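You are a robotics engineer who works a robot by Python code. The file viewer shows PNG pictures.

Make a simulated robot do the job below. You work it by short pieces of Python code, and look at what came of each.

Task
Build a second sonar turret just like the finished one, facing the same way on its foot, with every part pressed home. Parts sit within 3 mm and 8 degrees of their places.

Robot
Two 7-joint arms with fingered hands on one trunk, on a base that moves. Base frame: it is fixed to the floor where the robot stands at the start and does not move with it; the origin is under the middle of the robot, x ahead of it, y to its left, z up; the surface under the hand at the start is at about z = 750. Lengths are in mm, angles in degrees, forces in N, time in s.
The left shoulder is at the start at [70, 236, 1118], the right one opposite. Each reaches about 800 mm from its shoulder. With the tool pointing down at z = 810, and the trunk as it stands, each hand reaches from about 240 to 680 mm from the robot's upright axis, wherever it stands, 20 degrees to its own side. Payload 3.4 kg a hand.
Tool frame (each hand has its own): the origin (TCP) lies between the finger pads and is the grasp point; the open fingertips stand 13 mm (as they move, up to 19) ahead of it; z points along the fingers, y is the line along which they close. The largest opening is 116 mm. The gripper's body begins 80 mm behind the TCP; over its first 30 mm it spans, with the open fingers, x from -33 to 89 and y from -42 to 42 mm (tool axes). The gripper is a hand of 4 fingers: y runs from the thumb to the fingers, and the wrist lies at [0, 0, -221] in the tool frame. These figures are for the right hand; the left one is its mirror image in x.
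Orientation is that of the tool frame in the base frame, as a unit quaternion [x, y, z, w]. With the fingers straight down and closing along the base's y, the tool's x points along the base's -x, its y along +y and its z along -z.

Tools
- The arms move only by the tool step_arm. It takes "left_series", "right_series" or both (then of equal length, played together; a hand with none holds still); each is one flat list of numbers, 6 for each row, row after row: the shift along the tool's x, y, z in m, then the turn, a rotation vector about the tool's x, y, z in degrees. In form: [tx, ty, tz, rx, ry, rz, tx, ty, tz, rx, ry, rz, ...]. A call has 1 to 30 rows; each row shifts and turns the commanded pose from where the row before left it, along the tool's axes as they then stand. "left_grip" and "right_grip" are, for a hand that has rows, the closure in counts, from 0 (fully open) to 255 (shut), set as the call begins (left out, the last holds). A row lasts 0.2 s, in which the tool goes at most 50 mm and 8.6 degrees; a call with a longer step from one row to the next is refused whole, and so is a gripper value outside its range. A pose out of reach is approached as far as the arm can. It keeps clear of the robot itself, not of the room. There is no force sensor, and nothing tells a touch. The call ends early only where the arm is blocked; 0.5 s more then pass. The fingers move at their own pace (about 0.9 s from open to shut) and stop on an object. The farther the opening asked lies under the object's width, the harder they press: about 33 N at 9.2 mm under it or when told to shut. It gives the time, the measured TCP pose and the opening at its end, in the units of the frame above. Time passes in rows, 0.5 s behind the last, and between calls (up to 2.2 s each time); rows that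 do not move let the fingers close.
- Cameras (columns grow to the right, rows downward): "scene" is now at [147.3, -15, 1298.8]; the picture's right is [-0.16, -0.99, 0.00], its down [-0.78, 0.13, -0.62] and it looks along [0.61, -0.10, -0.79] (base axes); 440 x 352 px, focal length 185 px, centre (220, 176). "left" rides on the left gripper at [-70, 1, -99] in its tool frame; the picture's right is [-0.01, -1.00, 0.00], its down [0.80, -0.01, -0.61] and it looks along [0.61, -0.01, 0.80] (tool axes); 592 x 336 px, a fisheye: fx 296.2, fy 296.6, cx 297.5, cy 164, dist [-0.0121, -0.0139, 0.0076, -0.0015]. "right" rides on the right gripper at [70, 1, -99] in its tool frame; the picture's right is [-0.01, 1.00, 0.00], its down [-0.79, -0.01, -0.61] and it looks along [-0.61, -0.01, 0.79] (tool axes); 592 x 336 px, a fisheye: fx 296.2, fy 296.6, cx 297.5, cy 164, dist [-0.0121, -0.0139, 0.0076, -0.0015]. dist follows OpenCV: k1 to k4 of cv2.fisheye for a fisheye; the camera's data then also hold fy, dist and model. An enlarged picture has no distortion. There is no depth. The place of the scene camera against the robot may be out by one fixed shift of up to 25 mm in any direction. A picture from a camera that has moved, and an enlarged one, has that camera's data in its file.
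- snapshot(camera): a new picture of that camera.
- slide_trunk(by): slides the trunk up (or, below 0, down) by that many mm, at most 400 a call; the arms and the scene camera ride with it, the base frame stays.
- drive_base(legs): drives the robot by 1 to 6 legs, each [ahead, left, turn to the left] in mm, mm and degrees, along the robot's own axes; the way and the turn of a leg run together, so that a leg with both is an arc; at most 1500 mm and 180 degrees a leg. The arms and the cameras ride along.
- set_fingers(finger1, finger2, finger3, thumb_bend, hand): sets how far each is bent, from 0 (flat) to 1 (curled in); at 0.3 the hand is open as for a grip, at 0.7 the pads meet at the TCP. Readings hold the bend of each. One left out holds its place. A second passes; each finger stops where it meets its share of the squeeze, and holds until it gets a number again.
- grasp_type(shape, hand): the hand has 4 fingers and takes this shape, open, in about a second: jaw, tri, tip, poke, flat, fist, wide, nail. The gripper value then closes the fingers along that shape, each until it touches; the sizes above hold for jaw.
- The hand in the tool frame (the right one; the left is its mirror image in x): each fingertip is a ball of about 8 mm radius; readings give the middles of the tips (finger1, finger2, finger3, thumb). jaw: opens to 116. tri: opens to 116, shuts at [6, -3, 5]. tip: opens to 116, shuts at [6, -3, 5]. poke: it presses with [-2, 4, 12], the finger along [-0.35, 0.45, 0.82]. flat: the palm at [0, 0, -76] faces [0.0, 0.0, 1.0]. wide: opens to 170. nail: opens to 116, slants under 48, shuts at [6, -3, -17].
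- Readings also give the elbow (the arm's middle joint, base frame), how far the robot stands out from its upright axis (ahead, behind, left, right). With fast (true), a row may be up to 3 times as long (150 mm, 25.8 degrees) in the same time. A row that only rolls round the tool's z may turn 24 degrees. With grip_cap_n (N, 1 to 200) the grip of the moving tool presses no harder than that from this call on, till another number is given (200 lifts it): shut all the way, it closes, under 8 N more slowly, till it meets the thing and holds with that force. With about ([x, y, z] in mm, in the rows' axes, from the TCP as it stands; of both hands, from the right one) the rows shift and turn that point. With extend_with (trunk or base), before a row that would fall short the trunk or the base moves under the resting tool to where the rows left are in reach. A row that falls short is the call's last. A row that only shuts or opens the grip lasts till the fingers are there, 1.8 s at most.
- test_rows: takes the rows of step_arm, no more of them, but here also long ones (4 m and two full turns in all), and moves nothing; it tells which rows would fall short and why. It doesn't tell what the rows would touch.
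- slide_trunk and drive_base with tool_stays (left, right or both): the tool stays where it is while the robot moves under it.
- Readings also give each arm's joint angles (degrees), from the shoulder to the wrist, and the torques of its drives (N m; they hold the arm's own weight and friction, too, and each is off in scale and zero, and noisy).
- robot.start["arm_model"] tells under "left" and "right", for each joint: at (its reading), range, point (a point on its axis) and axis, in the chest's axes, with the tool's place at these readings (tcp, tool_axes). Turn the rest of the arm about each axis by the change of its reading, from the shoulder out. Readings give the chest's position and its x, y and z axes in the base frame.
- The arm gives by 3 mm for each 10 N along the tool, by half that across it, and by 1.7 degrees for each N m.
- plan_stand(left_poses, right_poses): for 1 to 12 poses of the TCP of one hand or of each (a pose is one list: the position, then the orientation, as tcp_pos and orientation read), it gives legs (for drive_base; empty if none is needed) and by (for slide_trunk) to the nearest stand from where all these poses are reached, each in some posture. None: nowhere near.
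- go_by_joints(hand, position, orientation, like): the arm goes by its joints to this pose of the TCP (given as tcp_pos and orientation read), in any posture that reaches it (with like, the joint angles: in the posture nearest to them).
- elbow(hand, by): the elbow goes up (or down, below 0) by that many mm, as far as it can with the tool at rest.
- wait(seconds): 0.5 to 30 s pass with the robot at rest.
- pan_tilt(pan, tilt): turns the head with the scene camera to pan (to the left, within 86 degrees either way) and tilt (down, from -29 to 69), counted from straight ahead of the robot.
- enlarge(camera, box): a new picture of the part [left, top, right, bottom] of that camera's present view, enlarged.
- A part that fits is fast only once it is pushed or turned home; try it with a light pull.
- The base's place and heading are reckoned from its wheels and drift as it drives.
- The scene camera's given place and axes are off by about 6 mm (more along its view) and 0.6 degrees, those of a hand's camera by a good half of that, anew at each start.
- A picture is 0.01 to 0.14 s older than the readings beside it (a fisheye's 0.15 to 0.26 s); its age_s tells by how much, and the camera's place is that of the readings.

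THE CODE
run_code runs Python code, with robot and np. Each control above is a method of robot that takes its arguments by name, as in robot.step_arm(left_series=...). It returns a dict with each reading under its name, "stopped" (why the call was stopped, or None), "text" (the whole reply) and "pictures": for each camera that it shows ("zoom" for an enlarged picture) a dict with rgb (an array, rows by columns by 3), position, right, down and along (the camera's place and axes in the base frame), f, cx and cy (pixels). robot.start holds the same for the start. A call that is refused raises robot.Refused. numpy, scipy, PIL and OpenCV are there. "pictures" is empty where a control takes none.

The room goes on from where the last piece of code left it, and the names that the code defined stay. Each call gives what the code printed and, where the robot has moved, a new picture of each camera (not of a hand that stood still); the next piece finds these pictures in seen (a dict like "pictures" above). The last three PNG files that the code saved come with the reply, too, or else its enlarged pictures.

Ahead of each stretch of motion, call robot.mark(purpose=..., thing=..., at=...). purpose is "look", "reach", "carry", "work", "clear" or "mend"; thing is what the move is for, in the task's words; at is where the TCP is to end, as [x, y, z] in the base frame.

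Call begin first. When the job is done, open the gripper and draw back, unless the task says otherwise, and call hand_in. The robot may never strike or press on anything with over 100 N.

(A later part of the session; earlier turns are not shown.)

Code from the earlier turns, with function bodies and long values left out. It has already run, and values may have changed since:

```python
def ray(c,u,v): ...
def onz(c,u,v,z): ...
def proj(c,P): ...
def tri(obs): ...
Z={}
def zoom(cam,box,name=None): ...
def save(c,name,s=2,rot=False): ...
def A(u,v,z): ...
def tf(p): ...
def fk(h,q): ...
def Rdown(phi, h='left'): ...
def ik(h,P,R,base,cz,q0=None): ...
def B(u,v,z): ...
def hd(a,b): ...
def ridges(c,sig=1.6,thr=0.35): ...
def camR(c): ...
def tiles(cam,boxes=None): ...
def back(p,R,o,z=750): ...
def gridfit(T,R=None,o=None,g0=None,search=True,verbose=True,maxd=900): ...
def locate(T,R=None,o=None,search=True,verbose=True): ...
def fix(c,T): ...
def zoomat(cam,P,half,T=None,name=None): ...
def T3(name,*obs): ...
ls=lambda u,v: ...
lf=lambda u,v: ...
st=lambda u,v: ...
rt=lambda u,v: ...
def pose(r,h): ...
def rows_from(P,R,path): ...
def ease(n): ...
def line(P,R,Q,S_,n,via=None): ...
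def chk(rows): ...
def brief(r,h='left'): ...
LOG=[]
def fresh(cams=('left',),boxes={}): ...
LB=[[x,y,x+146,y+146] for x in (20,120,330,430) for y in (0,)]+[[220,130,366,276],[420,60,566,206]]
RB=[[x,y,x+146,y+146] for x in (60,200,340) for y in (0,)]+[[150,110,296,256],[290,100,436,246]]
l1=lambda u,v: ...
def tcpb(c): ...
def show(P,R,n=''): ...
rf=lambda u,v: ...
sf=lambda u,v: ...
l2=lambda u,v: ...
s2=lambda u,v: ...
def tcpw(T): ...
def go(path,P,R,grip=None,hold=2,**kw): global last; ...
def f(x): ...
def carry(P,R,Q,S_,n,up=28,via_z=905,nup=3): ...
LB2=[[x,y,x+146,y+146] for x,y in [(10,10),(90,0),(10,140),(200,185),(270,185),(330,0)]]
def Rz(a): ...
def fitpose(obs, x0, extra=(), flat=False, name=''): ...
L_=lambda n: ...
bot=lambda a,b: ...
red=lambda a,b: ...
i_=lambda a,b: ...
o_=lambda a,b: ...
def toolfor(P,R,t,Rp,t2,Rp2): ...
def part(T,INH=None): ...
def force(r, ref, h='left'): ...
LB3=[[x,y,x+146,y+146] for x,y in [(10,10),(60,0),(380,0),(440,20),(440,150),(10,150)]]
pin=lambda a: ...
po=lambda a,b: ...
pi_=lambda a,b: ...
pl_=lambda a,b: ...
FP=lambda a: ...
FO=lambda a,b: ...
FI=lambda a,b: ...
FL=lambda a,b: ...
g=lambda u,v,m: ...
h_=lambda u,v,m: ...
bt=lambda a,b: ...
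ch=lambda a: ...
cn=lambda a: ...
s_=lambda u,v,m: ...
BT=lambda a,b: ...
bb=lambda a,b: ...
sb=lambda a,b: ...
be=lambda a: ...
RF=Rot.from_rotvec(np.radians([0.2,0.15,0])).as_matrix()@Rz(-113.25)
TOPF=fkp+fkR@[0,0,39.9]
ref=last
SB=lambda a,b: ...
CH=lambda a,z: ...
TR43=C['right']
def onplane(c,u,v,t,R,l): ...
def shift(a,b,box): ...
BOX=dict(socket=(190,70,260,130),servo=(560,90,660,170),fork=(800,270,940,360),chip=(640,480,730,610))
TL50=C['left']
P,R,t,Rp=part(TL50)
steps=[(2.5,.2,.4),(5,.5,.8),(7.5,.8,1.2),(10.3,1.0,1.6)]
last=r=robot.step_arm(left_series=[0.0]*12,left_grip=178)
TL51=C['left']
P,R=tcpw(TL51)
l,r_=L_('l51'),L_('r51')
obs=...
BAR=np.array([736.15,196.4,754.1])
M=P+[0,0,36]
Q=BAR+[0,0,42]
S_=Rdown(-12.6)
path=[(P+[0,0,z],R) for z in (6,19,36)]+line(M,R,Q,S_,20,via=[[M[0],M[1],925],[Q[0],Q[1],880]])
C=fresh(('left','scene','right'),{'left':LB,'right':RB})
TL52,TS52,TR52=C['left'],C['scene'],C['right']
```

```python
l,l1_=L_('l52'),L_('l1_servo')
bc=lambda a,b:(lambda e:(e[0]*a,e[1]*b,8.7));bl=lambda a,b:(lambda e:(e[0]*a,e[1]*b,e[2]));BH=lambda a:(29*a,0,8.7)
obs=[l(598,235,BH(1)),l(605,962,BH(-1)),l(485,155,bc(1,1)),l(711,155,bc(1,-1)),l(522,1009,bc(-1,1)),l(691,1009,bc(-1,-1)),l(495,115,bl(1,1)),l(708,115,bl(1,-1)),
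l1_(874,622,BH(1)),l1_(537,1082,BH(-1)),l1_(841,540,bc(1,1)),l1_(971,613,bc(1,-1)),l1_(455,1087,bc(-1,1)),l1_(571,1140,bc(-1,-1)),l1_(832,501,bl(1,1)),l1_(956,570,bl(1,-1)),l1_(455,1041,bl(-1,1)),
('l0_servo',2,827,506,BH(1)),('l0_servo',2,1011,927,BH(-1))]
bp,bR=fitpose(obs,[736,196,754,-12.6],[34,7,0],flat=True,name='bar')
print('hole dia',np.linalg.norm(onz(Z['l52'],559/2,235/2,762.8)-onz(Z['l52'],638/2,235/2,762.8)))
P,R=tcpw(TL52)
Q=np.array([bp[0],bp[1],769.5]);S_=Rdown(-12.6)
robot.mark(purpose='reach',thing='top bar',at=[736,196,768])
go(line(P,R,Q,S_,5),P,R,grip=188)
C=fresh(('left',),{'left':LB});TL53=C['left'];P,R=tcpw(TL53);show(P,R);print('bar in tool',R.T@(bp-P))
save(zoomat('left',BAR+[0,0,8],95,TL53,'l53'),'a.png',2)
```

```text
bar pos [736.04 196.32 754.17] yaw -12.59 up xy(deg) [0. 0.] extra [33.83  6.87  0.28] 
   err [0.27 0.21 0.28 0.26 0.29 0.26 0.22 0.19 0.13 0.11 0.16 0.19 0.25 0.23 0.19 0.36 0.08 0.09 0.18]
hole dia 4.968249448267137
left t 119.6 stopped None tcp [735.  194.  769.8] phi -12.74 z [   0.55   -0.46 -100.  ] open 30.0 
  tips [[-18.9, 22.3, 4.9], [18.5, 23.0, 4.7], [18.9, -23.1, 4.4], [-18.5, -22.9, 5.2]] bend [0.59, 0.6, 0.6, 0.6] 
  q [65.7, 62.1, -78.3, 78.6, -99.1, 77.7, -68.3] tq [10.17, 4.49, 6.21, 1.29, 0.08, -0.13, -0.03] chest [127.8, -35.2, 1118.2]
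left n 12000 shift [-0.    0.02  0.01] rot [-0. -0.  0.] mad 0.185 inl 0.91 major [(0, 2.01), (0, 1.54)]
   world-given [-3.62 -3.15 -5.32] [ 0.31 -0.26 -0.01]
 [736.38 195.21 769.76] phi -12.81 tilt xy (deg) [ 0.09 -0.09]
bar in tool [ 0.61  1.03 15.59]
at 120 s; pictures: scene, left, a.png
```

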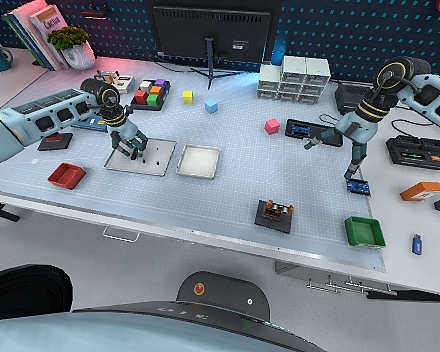

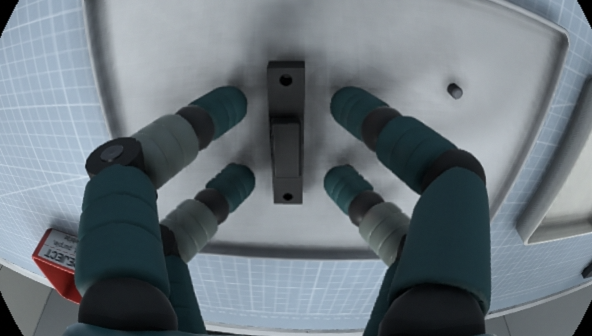

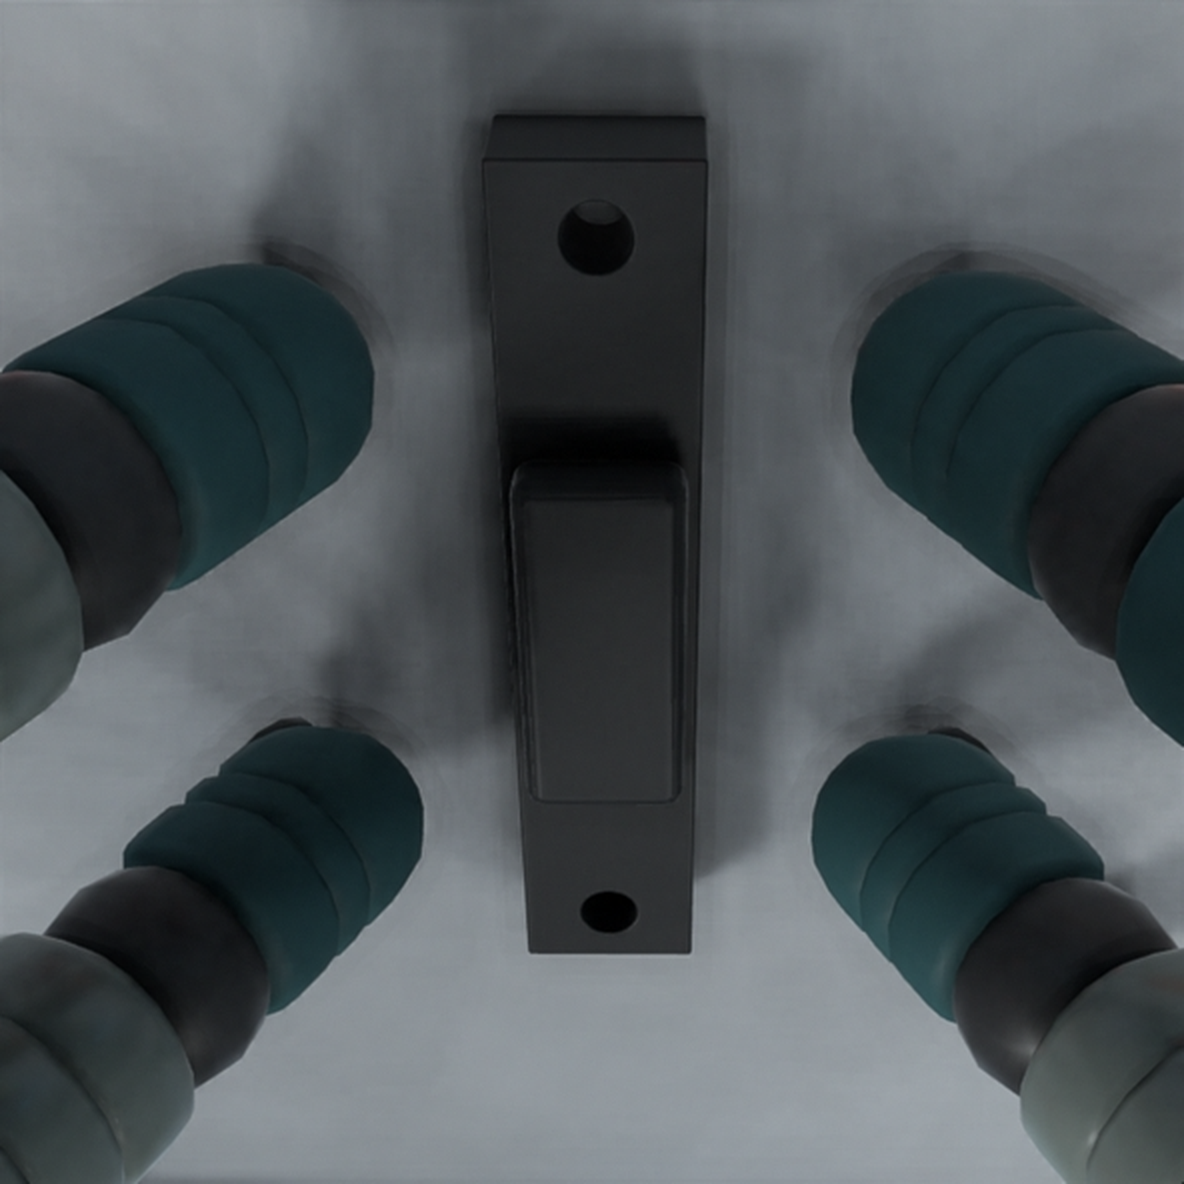

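```python
ref=last
go([(P+R@[.4,.8,2],R),(P+R@[.5,.9,3.6],R)],P,R);force(last,ref)
C=fresh(('left',),{'left':LB});TL54=C['left'];P,R=tcpw(TL54);show(P,R);print('bar in tool',R.T@(bp-P))
last=r=robot.step_arm(left_series=[0.0]*12,left_grip=255,grip_cap_n=7);brief(r);force(last,ref)
C=fresh(('left',),{'left':LB});TL55=C['left'];P,R=tcpw(TL55);show(P,R)
save(zoomat('left',BAR+[0,0,8],95,TL55,'l55'),'a.png',2)
save(zoomat('scene',BAR+[0,0,8],22,TS52,'s55'),'b.png',2.5)
```

```text
left t 120.7 stopped None tcp [736.  194.9 768.1] phi -12.74 z [   0.77   -0.29 -100.  ] open 30.5 
  tips [[-18.9, 22.3, 4.9], [18.4, 23.4, 3.7], [18.9, -23.1, 4.4], [-18.5, -22.9, 5.2]] bend [0.59, 0.6, 0.6, 0.6] 
  q [65.5, 62.0, -78.3, 78.3, -99.2, 77.3, -68.3] tq [9.34, 3.26, 5.21, 1.09, 0.06, -0.26, -0.05] chest [127.3, -35.3, 1118.2]
force on tool ~ [-1.56  1.28  4.03]
left n 12000 shift [0.   0.03 0.01] rot [-0. -0.  0.] mad 0.186 inl 0.89 major [(0, 2.07), (0, 1.55)]
   world-given [-2.17 -2.79 -4.41] [ 0.22 -0.2  -0.05]
 [736.31 195.79 766.8 ] phi -12.77 tilt xy (deg) [ 0.26 -0.05]
bar in tool [ 0.44  0.46 12.63]
left t 121.8 stopped None tcp [735.8 194.2 768. ] phi -12.74 z [   0.75   -0.49 -100.  ] open 8.4 
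  tips [[-19.1, 15.4, 5.5], [19.1, 14.1, 4.9], [19.2, -14.2, 4.8], [-19.1, -12.1, 5.8]] bend [0.65, 0.65, 0.66, 0.68] 
  q [65.5, 62.0, -78.3, 78.4, -99.2, 77.3, -68.3] tq [9.35, 4.22, 4.64, 1.24, 0.09, -0.06, 0.0] chest [128.1, -34.9, 1118.5]
force on tool ~ [ 0.33 -0.01  2.7 ]
left n 12000 shift [ 0.01  0.01 -0.01] rot [-0.  0.  0.] mad 0.184 inl 0.90 major [(0, 2.06), (0, 1.59)]
   world-given [-2.16 -2.09 -6.88] [ 0.33 -0.18 -0.  ]
 [736.5  195.55 766.87] phi -12.79 tilt xy (deg) [ 0.31 -0.08]
at 122 s; pictures: scene, left, a.png, b.png
```

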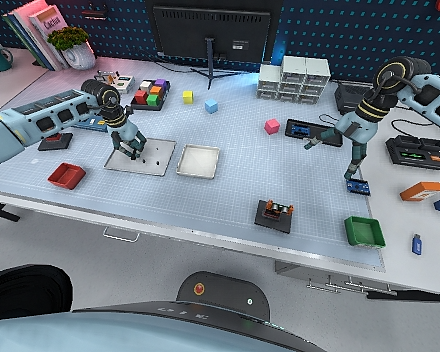

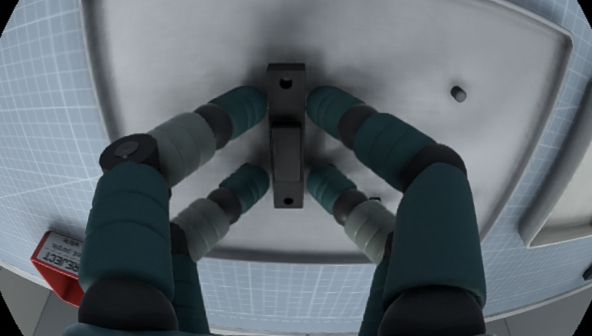

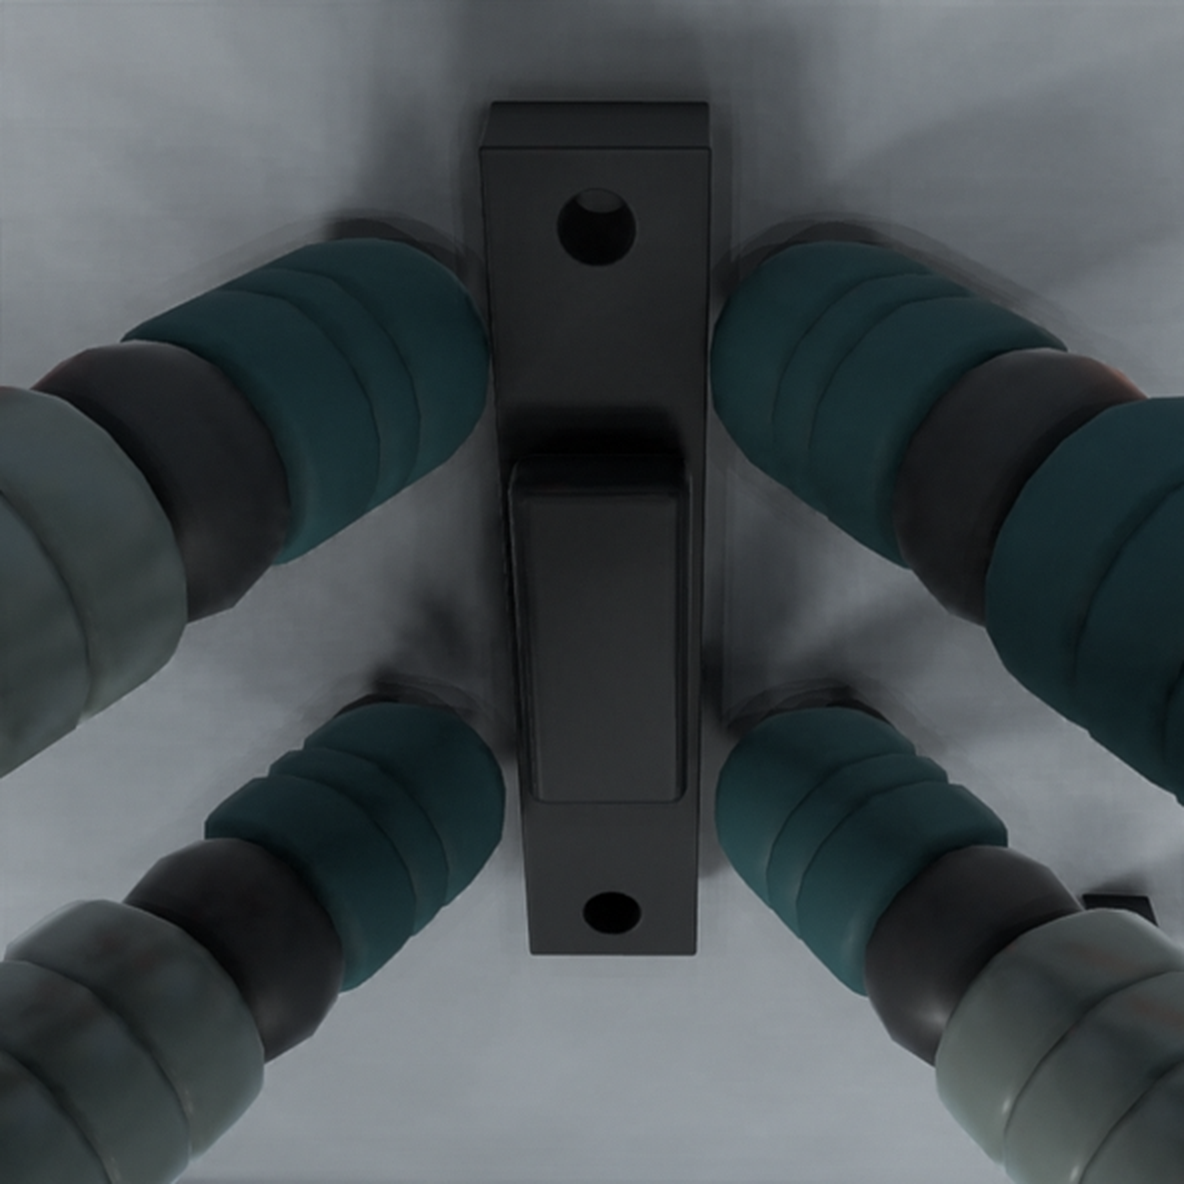

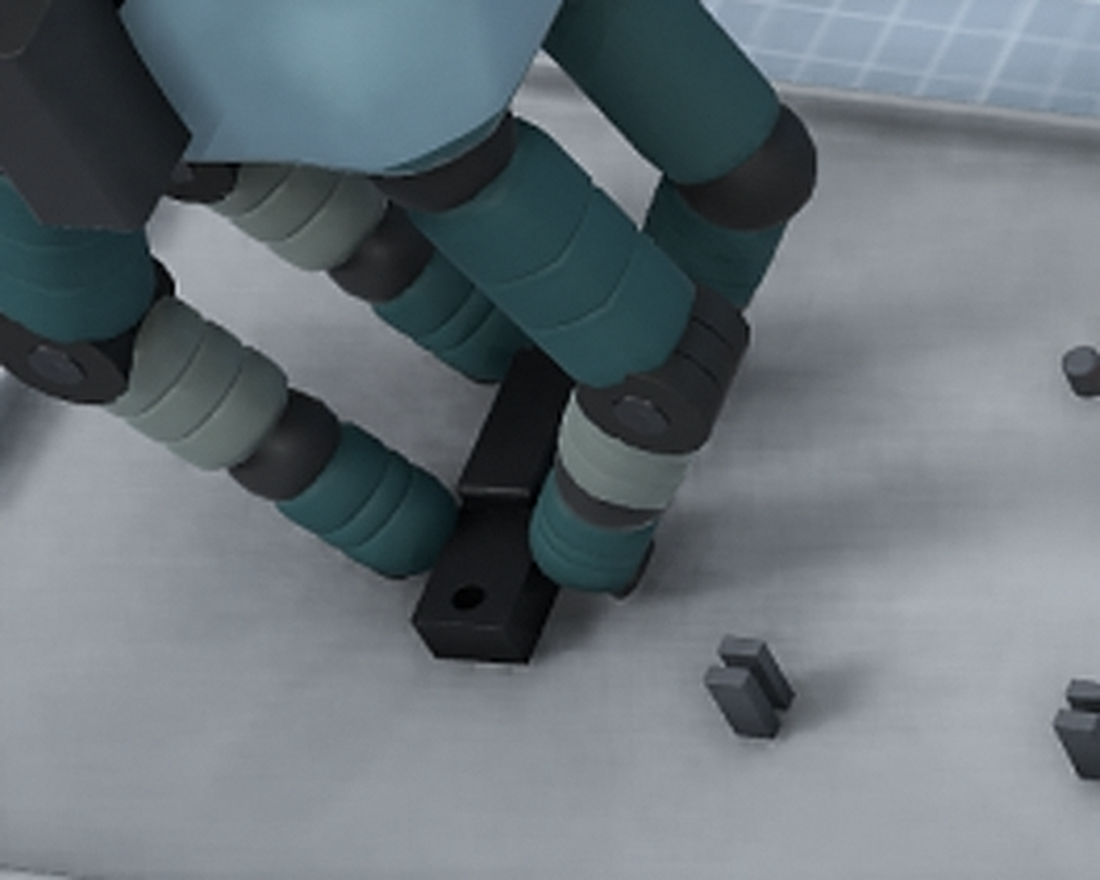

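```python
last=r=robot.step_arm(left_series=[0.0]*18,left_grip=255,grip_cap_n=20);brief(r)
robot.mark(purpose='carry',thing='top bar',at=[736,196,792])
go([(P+[0,0,z],R) for z in (3,9,17,24)],P,R)
C=fresh(('left',),{'left':LB});TL56=C['left'];P,R=tcpw(TL56);show(P,R)
Z['l56']=fix(zoom('left',[195,40,385,230]),TL56);save(Z['l56'],'a.png',2)
save(zoomat('scene',BAR+[0,0,30],22,TS52,'s56'),'b.png',2.5)
```

```text
left t 122.6 stopped None tcp [735.6 195.  766.7] phi -12.74 z [   0.75   -0.49 -100.  ] open 9.4 
  tips [[-19.8, 13.9, 5.0], [19.2, 12.6, 3.8], [19.2, -11.3, 4.0], [-19.2, -10.5, 3.4]] bend [0.66, 0.67, 0.68, 0.68] 
  q [65.5, 62.0, -78.3, 78.3, -99.2, 77.3, -68.4] tq [9.28, 3.3, 5.18, 1.21, 0.19, -0.09, -0.08] chest [128.3, -34.8, 1118.4]
left t 124.0 stopped None tcp [735.1 195.  791.4] phi -12.86 z [   0.33   -0.64 -100.  ] open 9.3 
  tips [[-19.8, 13.9, 5.0], [19.2, 12.6, 3.8], [19.2, -11.3, 4.0], [-19.2, -10.5, 3.4]] bend [0.66, 0.67, 0.68, 0.68] 
  q [67.4, 63.4, -77.3, 80.6, -98.7, 80.3, -67.7] tq [11.35, 3.69, 5.86, 0.29, 0.07, 0.06, -0.11] chest [127.5, -35.1, 1116.9]
left n 12000 shift [-0.01 -0.03  0.01] rot [ 0. -0. -0.] mad 0.172 inl 0.92 major [(0, 1.82), (0, 1.59)]
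   world-given [-2.94 -3.32 -7.32] [ 0.21 -0.46 -0.09]
 [735.62 194.96 788.91] phi -12.80 tilt xy (deg) [ 0.31 -0.13]
at 124 s; pictures: scene, left, a.png, b.png
```

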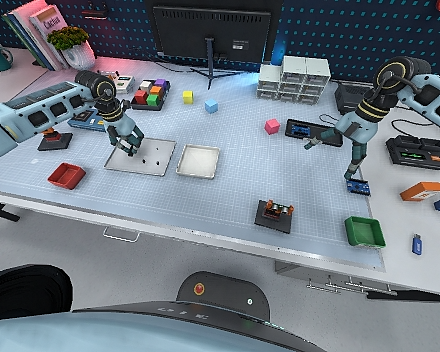

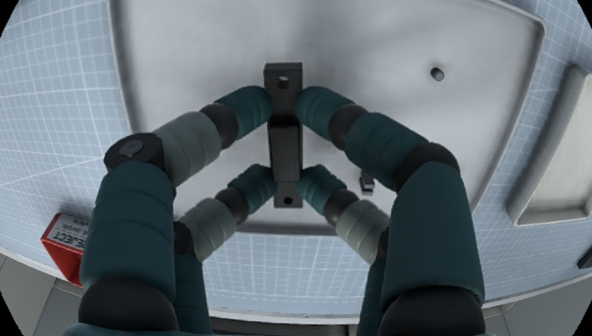

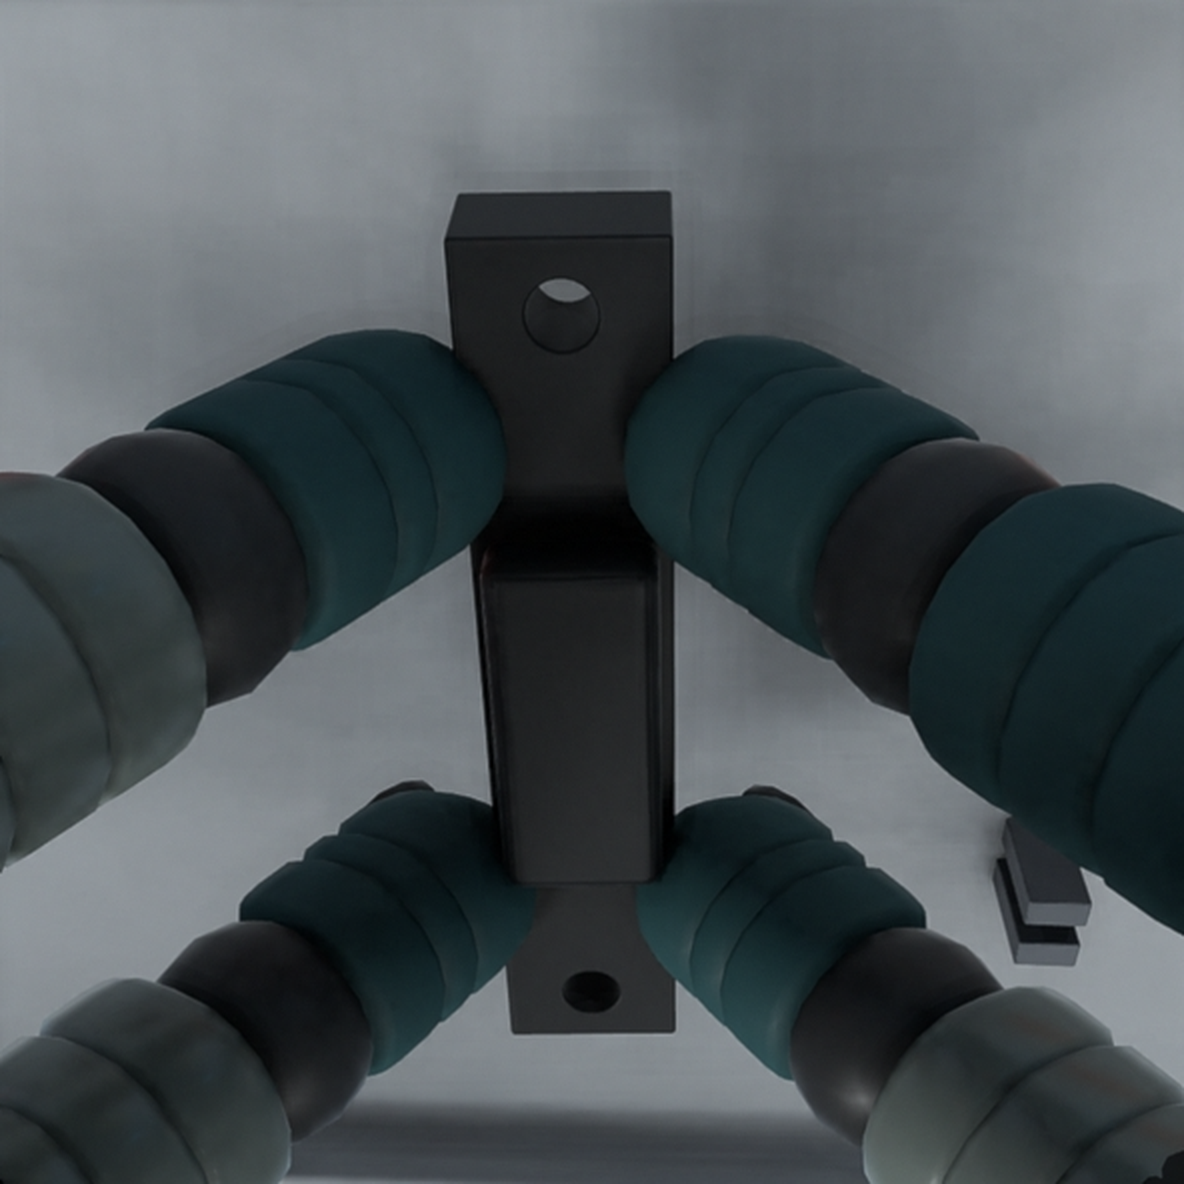

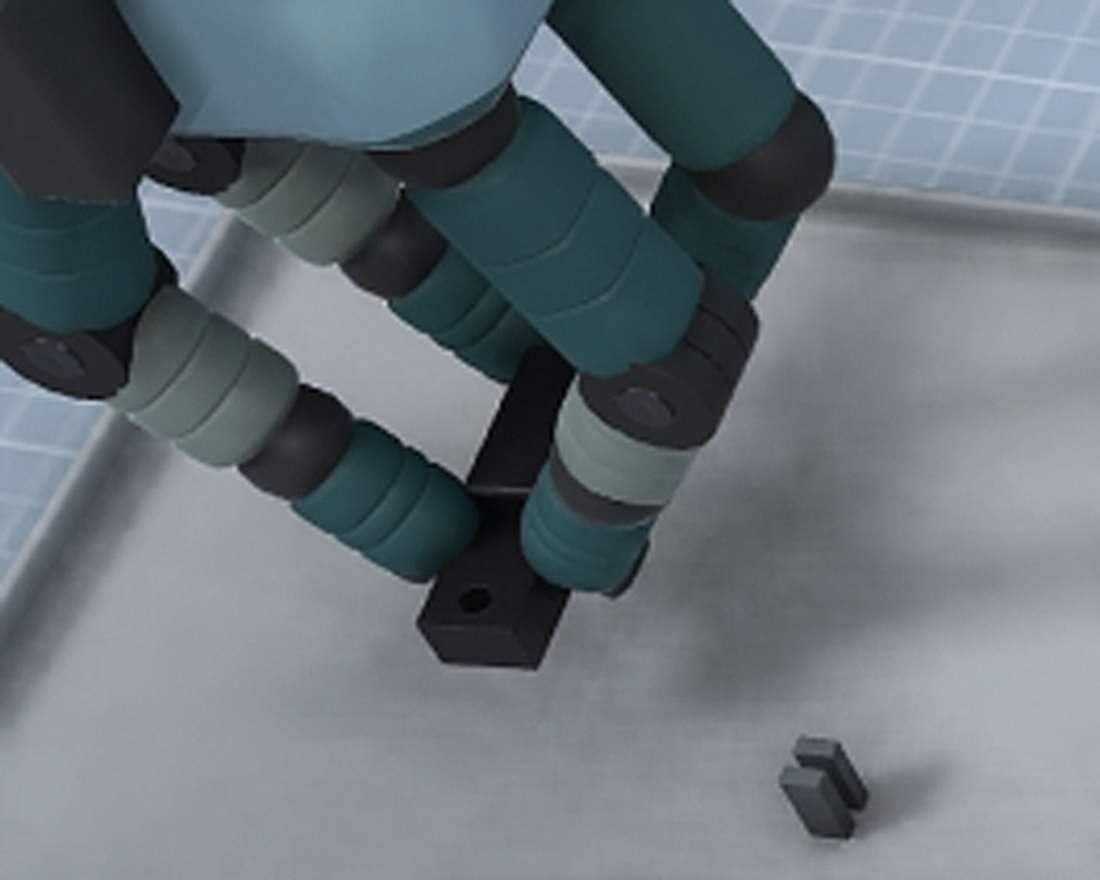

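```python
l=L_('l56');s_=lambda u,v,m:('s56',2.5,u,v,m)
BC=lambda a,b:(33.85*a,6.9*b,8.7);BL=lambda a,b:(33.85*a,6.9*b,0.25)
obs=[l(561,315,BH(1)),l(591,991,BH(-1)),l(444,239,BC(1,1)),l(673,236,BC(1,-1)),l(511,1034,BC(-1,1)),l(676,1032,BC(-1,-1)),l(457,194,BL(1,1)),l(671,191,BL(1,-1)),
s_(475,600,BH(-1)),s_(416,623,BC(-1,1)),s_(441,664,BL(-1,1)),s_(539,670,BL(-1,-1))]
t,Rp=fitpose(obs,[736,196,776,-12.6],name='bar')
INH=(R.T@(t-P),R.T@Rp);print(INH[0])
PA=T3('pin +a',('r52',2,868,836),('s52',2.5,853,392));PB=T3('pin -a',('r52',2,346,947),('s52',2.5,402,272));print(hd(PB,PA),(PA+PB)/2)
PM=(PA+PB)/2
Q,S_=toolfor(P,R,t,Rp,PM+[0,0,10],Rz(-113.45));show(Q,S_)
path=line(P,R,Q,S_,22,via=[[P[0],P[1],890],[Q[0],Q[1],925]]);print(chk(rows_from(P,R,path)))
robot.mark(purpose='carry',thing='top bar',at=[float(x) for x in Q])
go(path,P,R)
C=fresh(('left','right'),{'left':LB2,'right':RB});TL57,TR57=C['left'],C['right'];part(TL57)
Z['l57']=fix(zoom('left',[195,40,385,230]),TL57);save(Z['l57'],'a.png',2)
save(zoomat('right',[440,-239,845],48,TR57,'r57'),'b.png',2)
```

```text
bar pos [735.36 196.51 776.47] yaw -11.84 up xy(deg) [-0.32 -0.89] extra [] 
   err [0.08 0.26 0.05 0.07 0.26 0.38 0.12 0.08 0.48 0.27 0.34 0.04]
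[ 0.67  1.46 12.43]
pin +a [ 428.05 -265.3   847.87] [0.03 0.03]
pin -a [ 451.2  -212.09  847.98] [0.04 0.04]
(-113.5, 58.0) [ 439.62 -238.69  847.93]
 [ 438.23 -238.74  870.39] phi -114.41 tilt xy (deg) [-0.99  0.22]
(22, np.float64(47.6), np.float64(6.1))
left t 129.6 stopped None tcp [ 438.9 -240.6  871.9] phi -114.24 z [ -1.6    0.63 -99.99] open 0.0 
  tips [[-19.0, 6.6, 4.1], [19.0, 5.8, 4.4], [19.7, -4.6, 3.9], [-18.9, -4.4, 3.6]] bend [0.71, 0.71, 0.72, 0.7] 
  q [81.7, 0.0, -85.8, 91.7, -97.2, 94.4, -94.8] tq [10.49, 0.38, 5.9, 1.32, 0.01, -0.11, 0.04] chest [128.0, -38.0, 1112.6]
left n 12000 shift [0.01 0.01 0.  ] rot [ 0.  0. -0.] mad 0.158 inl 0.91 major [(0, 1.75), (0, 1.6)]
   world-given [-0.91  3.91 -4.11] [-0.32 -0.18 -0.11]
right n 12000 shift [-0.01 -0.03  0.02] rot [-0. -0. -0.] mad 0.167 inl 0.96 major [(0, 1.71), (0, 1.52)]
   world-given [-1.61  3.18 -3.  ] [ 0.01  0.2  -0.01]
part [ 440.65 -238.67  858.16] yaw -113.24 up [-0.15 -0.3 ]  tcp [ 439.23 -238.79  870.61]
at 130 s; pictures: scene, left, a.png, b.png
```

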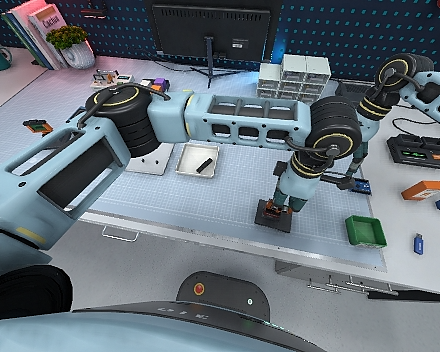

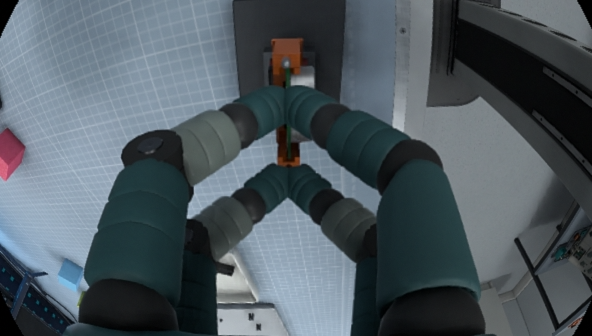

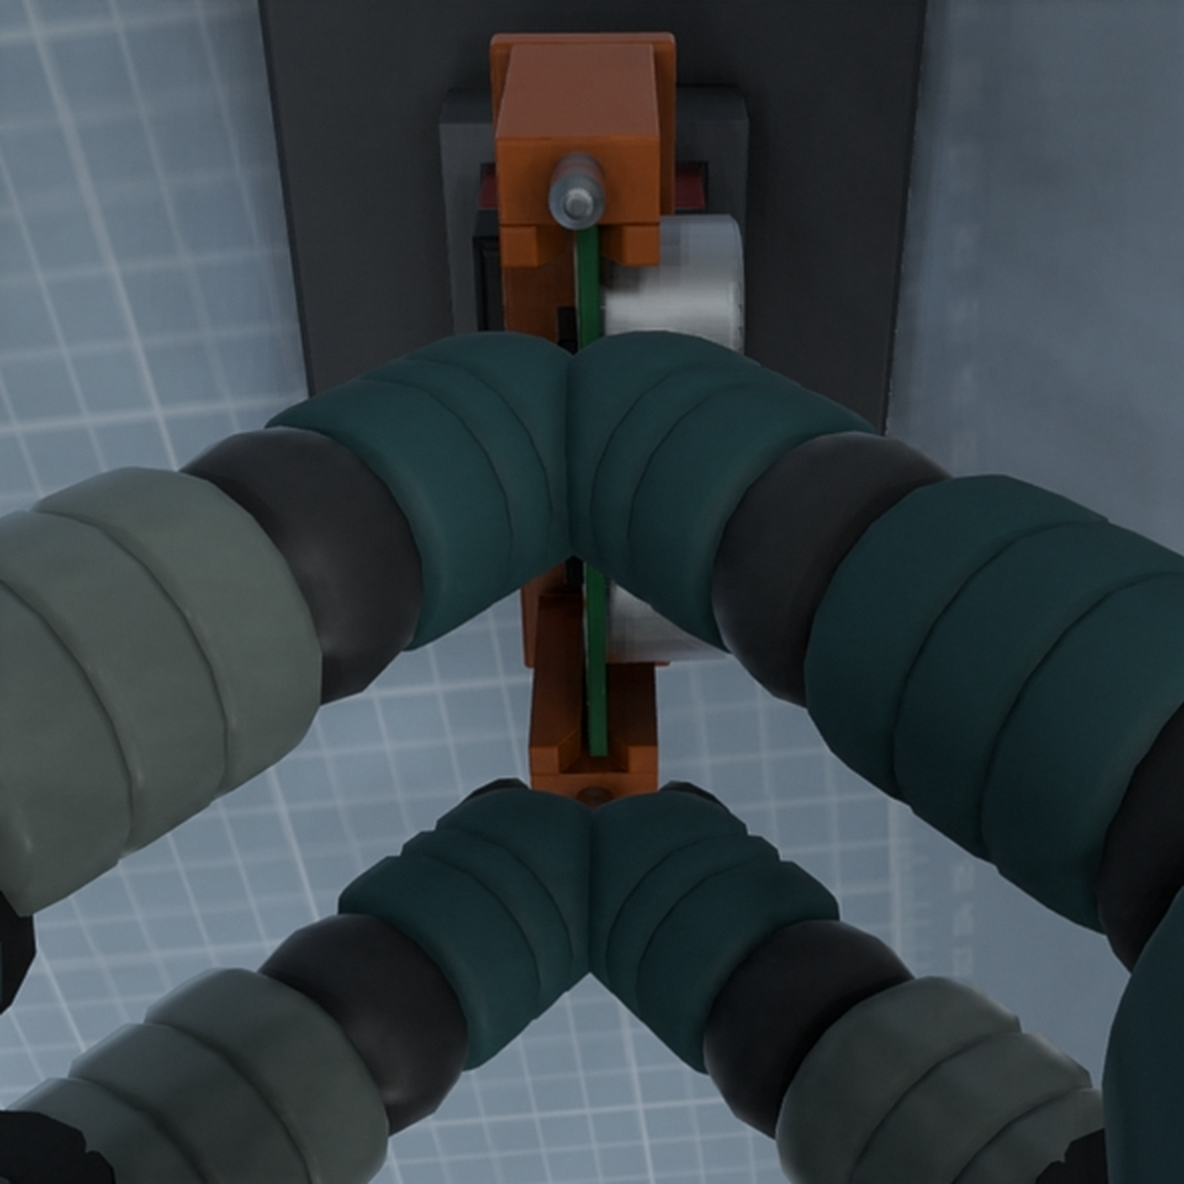

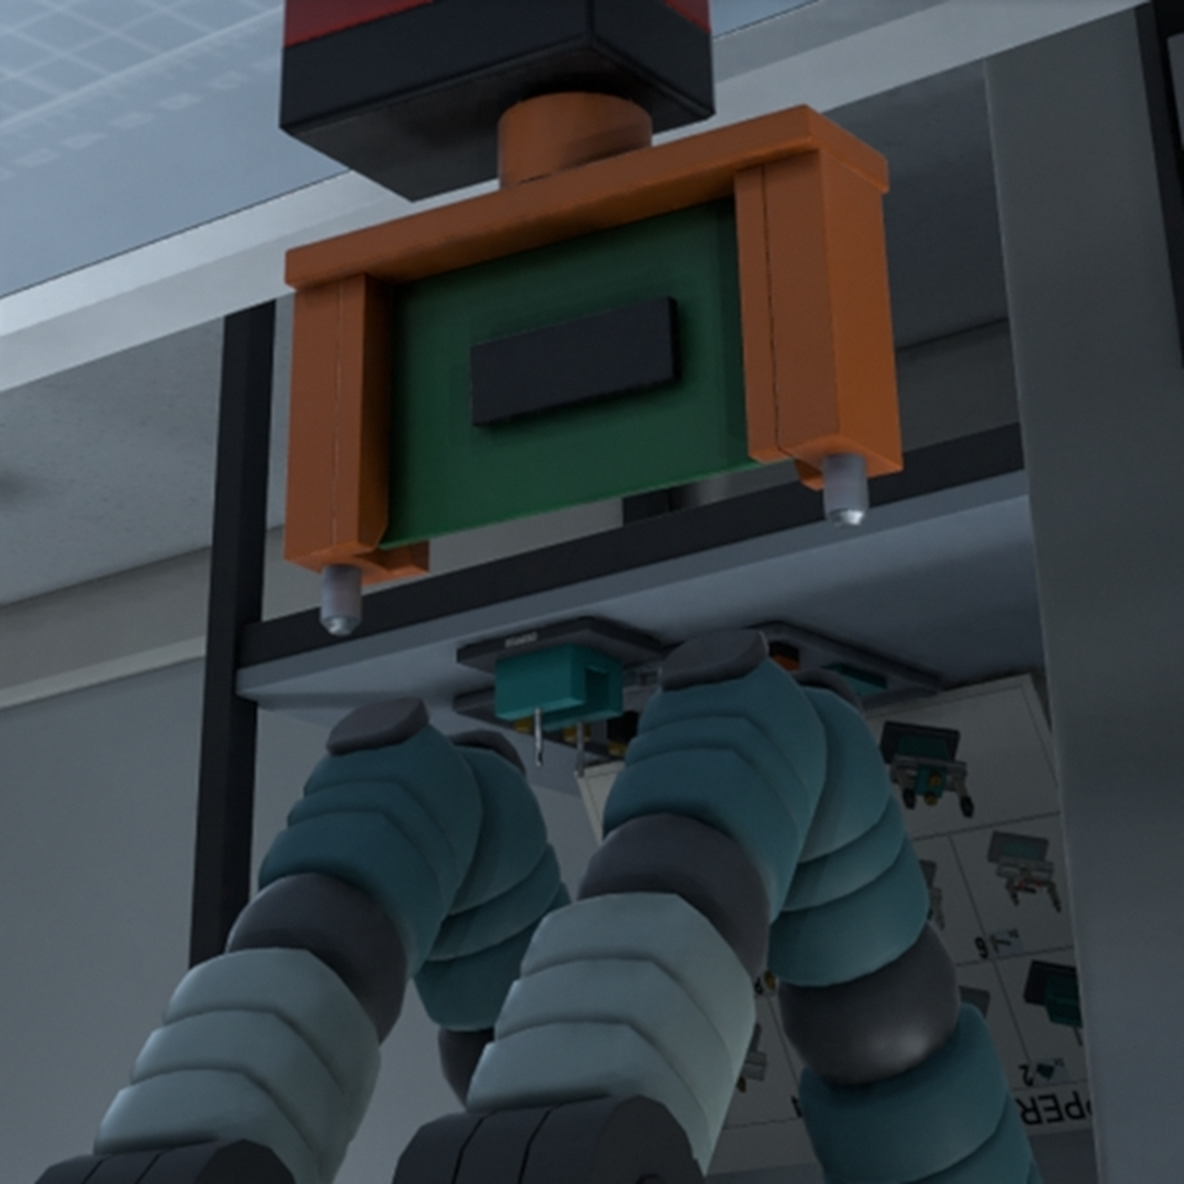

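```python
r=robot.snapshot(camera='scene')
print(r['text'][:1500])
z=robot.enlarge(camera='scene',box=[164,133,244,197])
from PIL import Image
Image.fromarray(z['pictures']['zoom']['rgb']).save('a.png')
Image.fromarray(r['pictures']['scene']['rgb']).resize((1320,1056),Image.BICUBIC).save('b.png')
```

```text
taken
at 130 s; pictures: a.png, b.png
```

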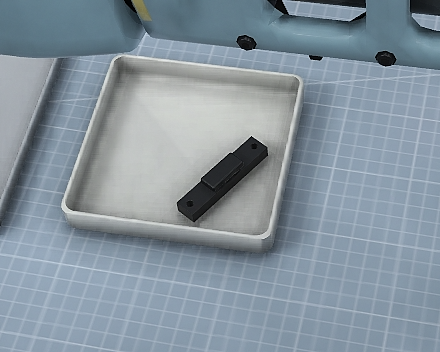

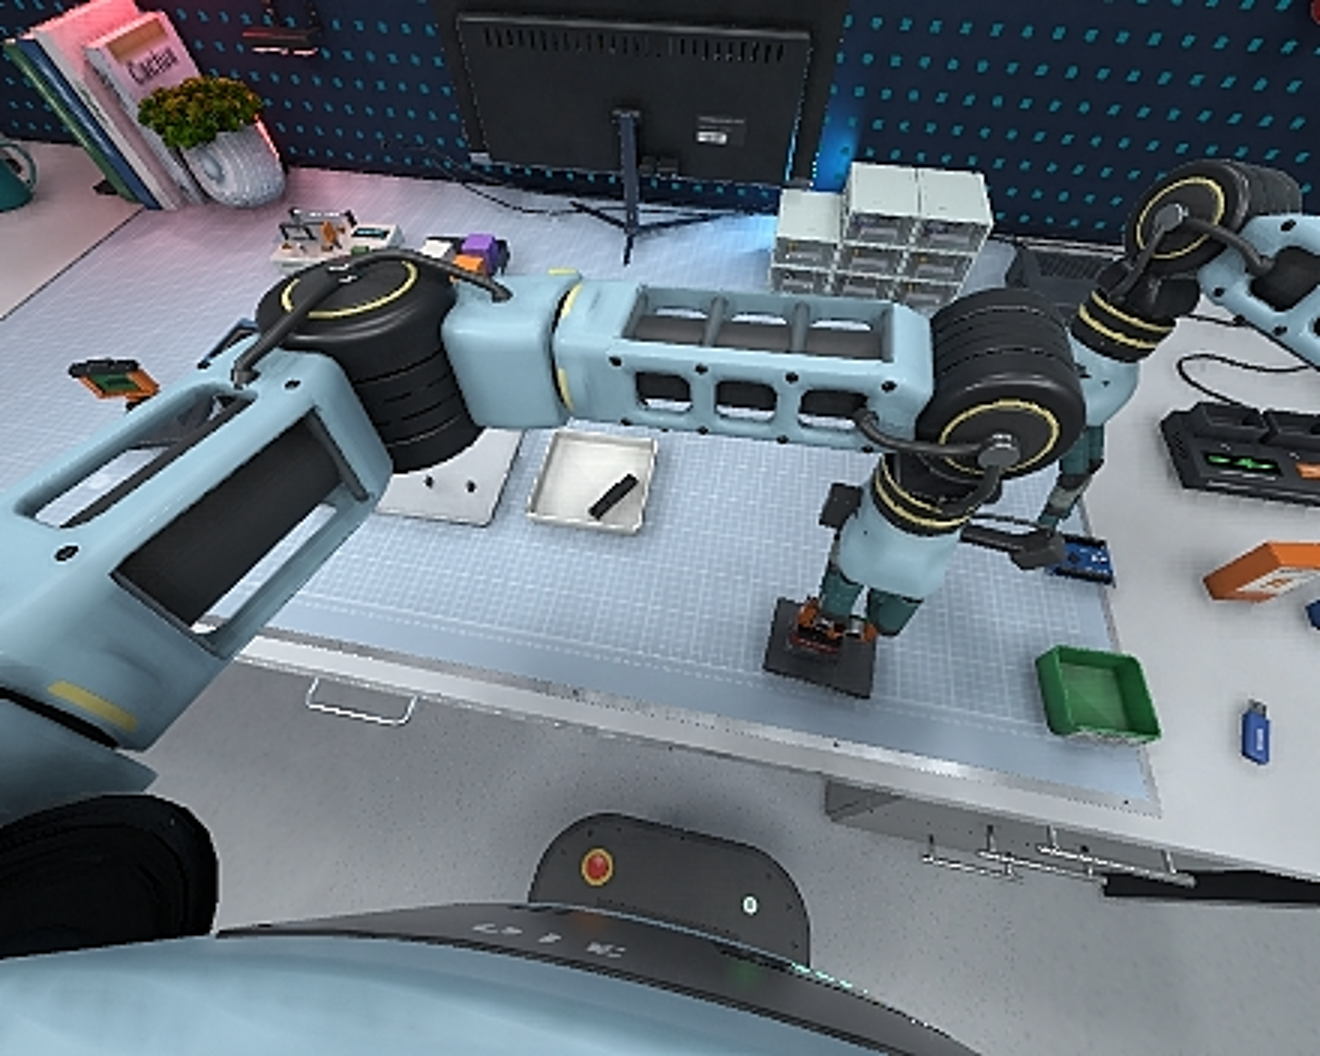

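```python
print(LB,LB2,LB3,RB)
print(sorted(Z.keys()))
o=fresh(('scene',));TS60=o['scene']
c=fix(zoom('scene',[172,138,226,181]),TS60);Z['w60']=c;save(c,'a.png',3)
print(c['rgb'].shape)
print(last['text'])
```

```text
[[20, 0, 166, 146], [120, 0, 266, 146], [330, 0, 476, 146], [430, 0, 576, 146], [220, 130, 366, 276], [420, 60, 566, 206]] [[10, 10, 156, 156], [90, 0, 236, 146], [10, 140, 156, 286], [200, 185, 346, 331], [270, 185, 416, 331], [330, 0, 476, 146]] [[10, 10, 156, 156], [60, 0, 206, 146], [380, 0, 526, 146], [440, 20, 586, 166], [440, 150, 586, 296], [10, 150, 156, 296]] [[60, 0, 206, 146], [200, 0, 346, 146], [340, 0, 486, 146], [150, 110, 296, 256], [290, 100, 436, 246]]
['l0_fin', 'l0_fork', 'l0_servo', 'l10', 'l11', 'l14', 'l15', 'l16', 'l17', 'l18', 'l19', 'l1_fa', 'l1_fb', 'l1_servo', 'l2', 'l20', 'l22', 'l23', 'l3', 'l34', 'l35', 'l36', 'l37', 'l38', 'l39', 'l4', 'l40', 'l41', 'l42', 'l43', 'l44', 'l45', 'l5', 'l51', 'l52', 'l53', 'l55', 'l56', 'l57', 'l6', 'l7', 'l8', 'l9', 'l_foot', 'r0_tray', 'r10', 'r11', 'r12', 'r13', 'r14', 'r15', 'r1_foot', 'r20', 'r21', 'r22', 'r23', 'r24', 'r25', 'r26', 'r27', 'r28', 'r29', 'r29a', 'r30', 'r31', 'r32', 'r33', 'r34', 'r39', 'r40', 'r41', 'r42', 'r43', 'r44', 'r45', 'r46', 'r46a', 'r47', 'r48', 'r49', 'r50', 'r51', 'r52', 'r57', 'r7', 'r8', 'r9', 'r_fin', 'r_fin2', 'r_foot', 's16', 's18', 's1_foot', 's1_tray', 's2', 's2_fin', 's34', 's35', 's37', 's38', 's5', 's52', 's55', 's56', 's6', 's_fin', 's_fin2', 's_foot', 's_tray', 's_tray2', 's_tray3']
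scene n 12000 shift [-0.03 -0.01  0.  ] rot [ 0. -0.  0.] mad 0.178 inl 0.88 major [(0, 1.85), (0, 1.59)]
   world-given [ 6.44 -4.14 -3.27] [ 0.36 -0.38 -0.16]
(352, 440, 3)
time: 129.6
left_tcp_pos: [438.9, -240.6, 871.9]
left_orientation: [0.84, 0.543, -0.005, -0.007]
left_opening: 0.0
left_shape: jaw
left_bend: [0.71, 0.71, 0.72, 0.7]
left_fingertips: [[-19.0, 6.6, 4.1], [19.0, 5.8, 4.4], [19.7, -4.6, 3.9], [-18.9, -4.4, 3.6]]
left_joint angles: [81.7, 0.0, -85.8, 91.7, -97.2, 94.4, -94.8]
left_joint torques: [10.49, 0.38, 5.9, 1.32, 0.01, -0.11, 0.04]
left_elbow: [514.6, 56.1, 1075.4]
right_tcp_pos: [558.0, -416.4, 860.8]
right_orientation: [0.867, -0.48, -0.114, -0.063]
right_opening: 116.0
right_shape: jaw
right_bend: [0.3, 0.3, 0.3, 0.3]
right_fingertips: [[18.8, 66.3, 4.6], [-19.6, 66.7, 5.6], [-19.3, -65.1, 5.3], [19.1, -65.7, 5.7]]
right_joint angles: [83.9, 40.3, -86.6, 71.1, -80.2, 92.9, -19.6]
right_joint torques: [13.82, 0.01, 6.37, 0.77, 0.19, 0.03, -0.01]
right_elbow: [283.4, -501.0, 1091.0]
left joints allow a turn about the tool's z of: [70.0, -270.0]
trunk travel left (down, up): [-621.0, 319.0]
robot x, y, heading: [124.9, -32.7, -18.3]
stands out: [631.0, 263.0, 287.0, 457.0]
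chest position: [128.0, -38.0, 1112.6]
chest axes: [[0.9495, -0.3138, -0.0032], [0.3138, 0.9495, 0.0012], [0.0026, -0.0022, 1.0]]
head pan, tilt: [12.0, 58.0]
at 130 s; pictures: a.png
```

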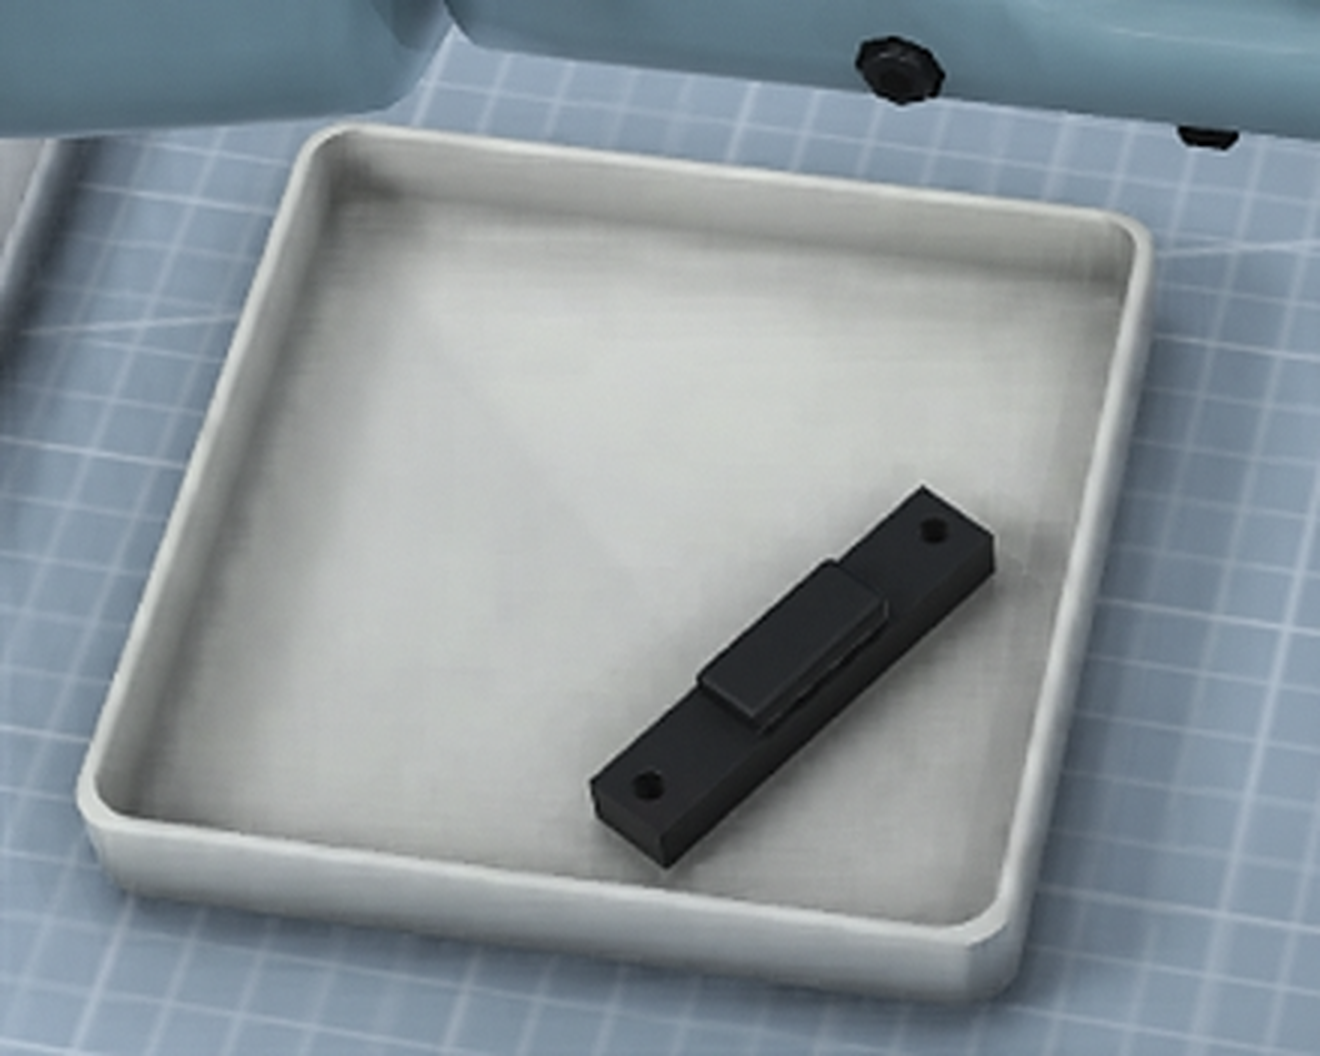

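```python
c=Z['w60']
for zf in (752,753,754):
    A=onz(c,649/3,785/3,zf+8.7);B=onz(c,934/3,531/3,zf+8.7)
    print(zf,A,B,np.linalg.norm(A-B),(A+B)/2,np.degrees(np.arctan2(*(B-A)[1::-1])))
for zr in (765,768,770,772,775):
    print(zr,[onz(c,u/3,v/3,zr)[:2].round(1) for u,v in ((80,812),(992,944),(1146,215),(325,125))])
# rim height from near wall: top outer edge vs bottom edge
for (u,v,u2,v2) in ((540,879,540,947),):
    b=onz(c,u2/3,v2/3,750);print('bottom',b,[onz(c,u/3,v/3,z).round(1) for z in (765,770,775)])
for n in ('s1_tray','s_tray','s_tray2','s_tray3','s2','s34','s35','s55','s56','s37'):
    cc=Z[n];print(n,cc['rgb'].shape,proj(cc,[[620,-20,770]]))
print([ (i,T['cam']) for i,T in enumerate(LOG)][:5])
print(robot.start['pictures'].keys())
cs=robot.start['pictures']['scene']
im=Image.fromarray(cs['rgb']).resize((1760,1408),Image.LANCZOS)
from PIL import ImageDraw
d=ImageDraw.Draw(im)
pts=[onz(c,u/3,v/3,770) for u,v in ((80,812),(992,944),(1146,215),(325,125))]
for p in proj(cs,np.array(pts)-[6,-4,-3]): d.ellipse([p[0]*4-3,p[1]*4-3,p[0]*4+3,p[1]*4+3],fill='red')
im.crop((400,400,1200,1000)).save('a.png')
```

```text
752 [624.6  -29.48 760.7 ] [663.72 -72.39 760.7 ] 58.06602710301732 [644.16 -50.94 760.7 ] -47.64358383462872
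753 [623.91 -29.55 761.7 ] [662.96 -72.38 761.7 ] 57.954132178677625 [643.44 -50.97 761.7 ] -47.643583834628735
754 [623.22 -29.63 762.7 ] [662.19 -72.37 762.7 ] 57.84223725433793 [642.71 -51.   762.7 ] -47.64358383462875
765 [array([626.5,  47.9]), array([590.4, -74.2]), array([ 715.4, -108.8]), array([748.3,  12.8])]
768 [array([624.4,  47.2]), array([588.5, -74.1]), array([ 712.8, -108.5]), array([745.4,  12.3])]
770 [array([623. ,  46.7]), array([587.3, -74.1]), array([ 711.1, -108.3]), array([743.6,  12. ])]
772 [array([621.6,  46.3]), array([586. , -74.1]), array([ 709.3, -108.2]), array([741.7,  11.7])]
775 [array([619.5,  45.6]), array([584.1, -74. ]), array([ 706.7, -107.9]), array([738.9,  11.2])]
bottom [606.77 -12.37 750.  ] [array([608. , -14.3, 765. ]), array([604.7, -14.8, 770. ]), array([601.4, -15.3, 775. ])]
s1_tray (352, 440, 3) [[616.11 322.51]]
s_tray (352, 440, 3) [[502.29 229.47]]
s_tray2 (352, 440, 3) [[671.66 261.55]]
s_tray3 (352, 440, 3) [[619.62 571.32]]
s2 (352, 440, 3) [[853.04 440.97]]
s34 (352, 440, 3) [[777.92 295.56]]
s35 (352, 440, 3) [[719.62 264.53]]
s55 (352, 440, 3) [[820.57 369.06]]
s56 (352, 440, 3) [[850.57 409.06]]
s37 (352, 440, 3) [[719.62 264.53]]
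[(0, 'left'), (1, 'right'), (2, 'scene'), (3, 'left'), (4, 'scene')]
dict_keys(['scene', 'right', 'left'])
at 130 s; pictures: a.png
```

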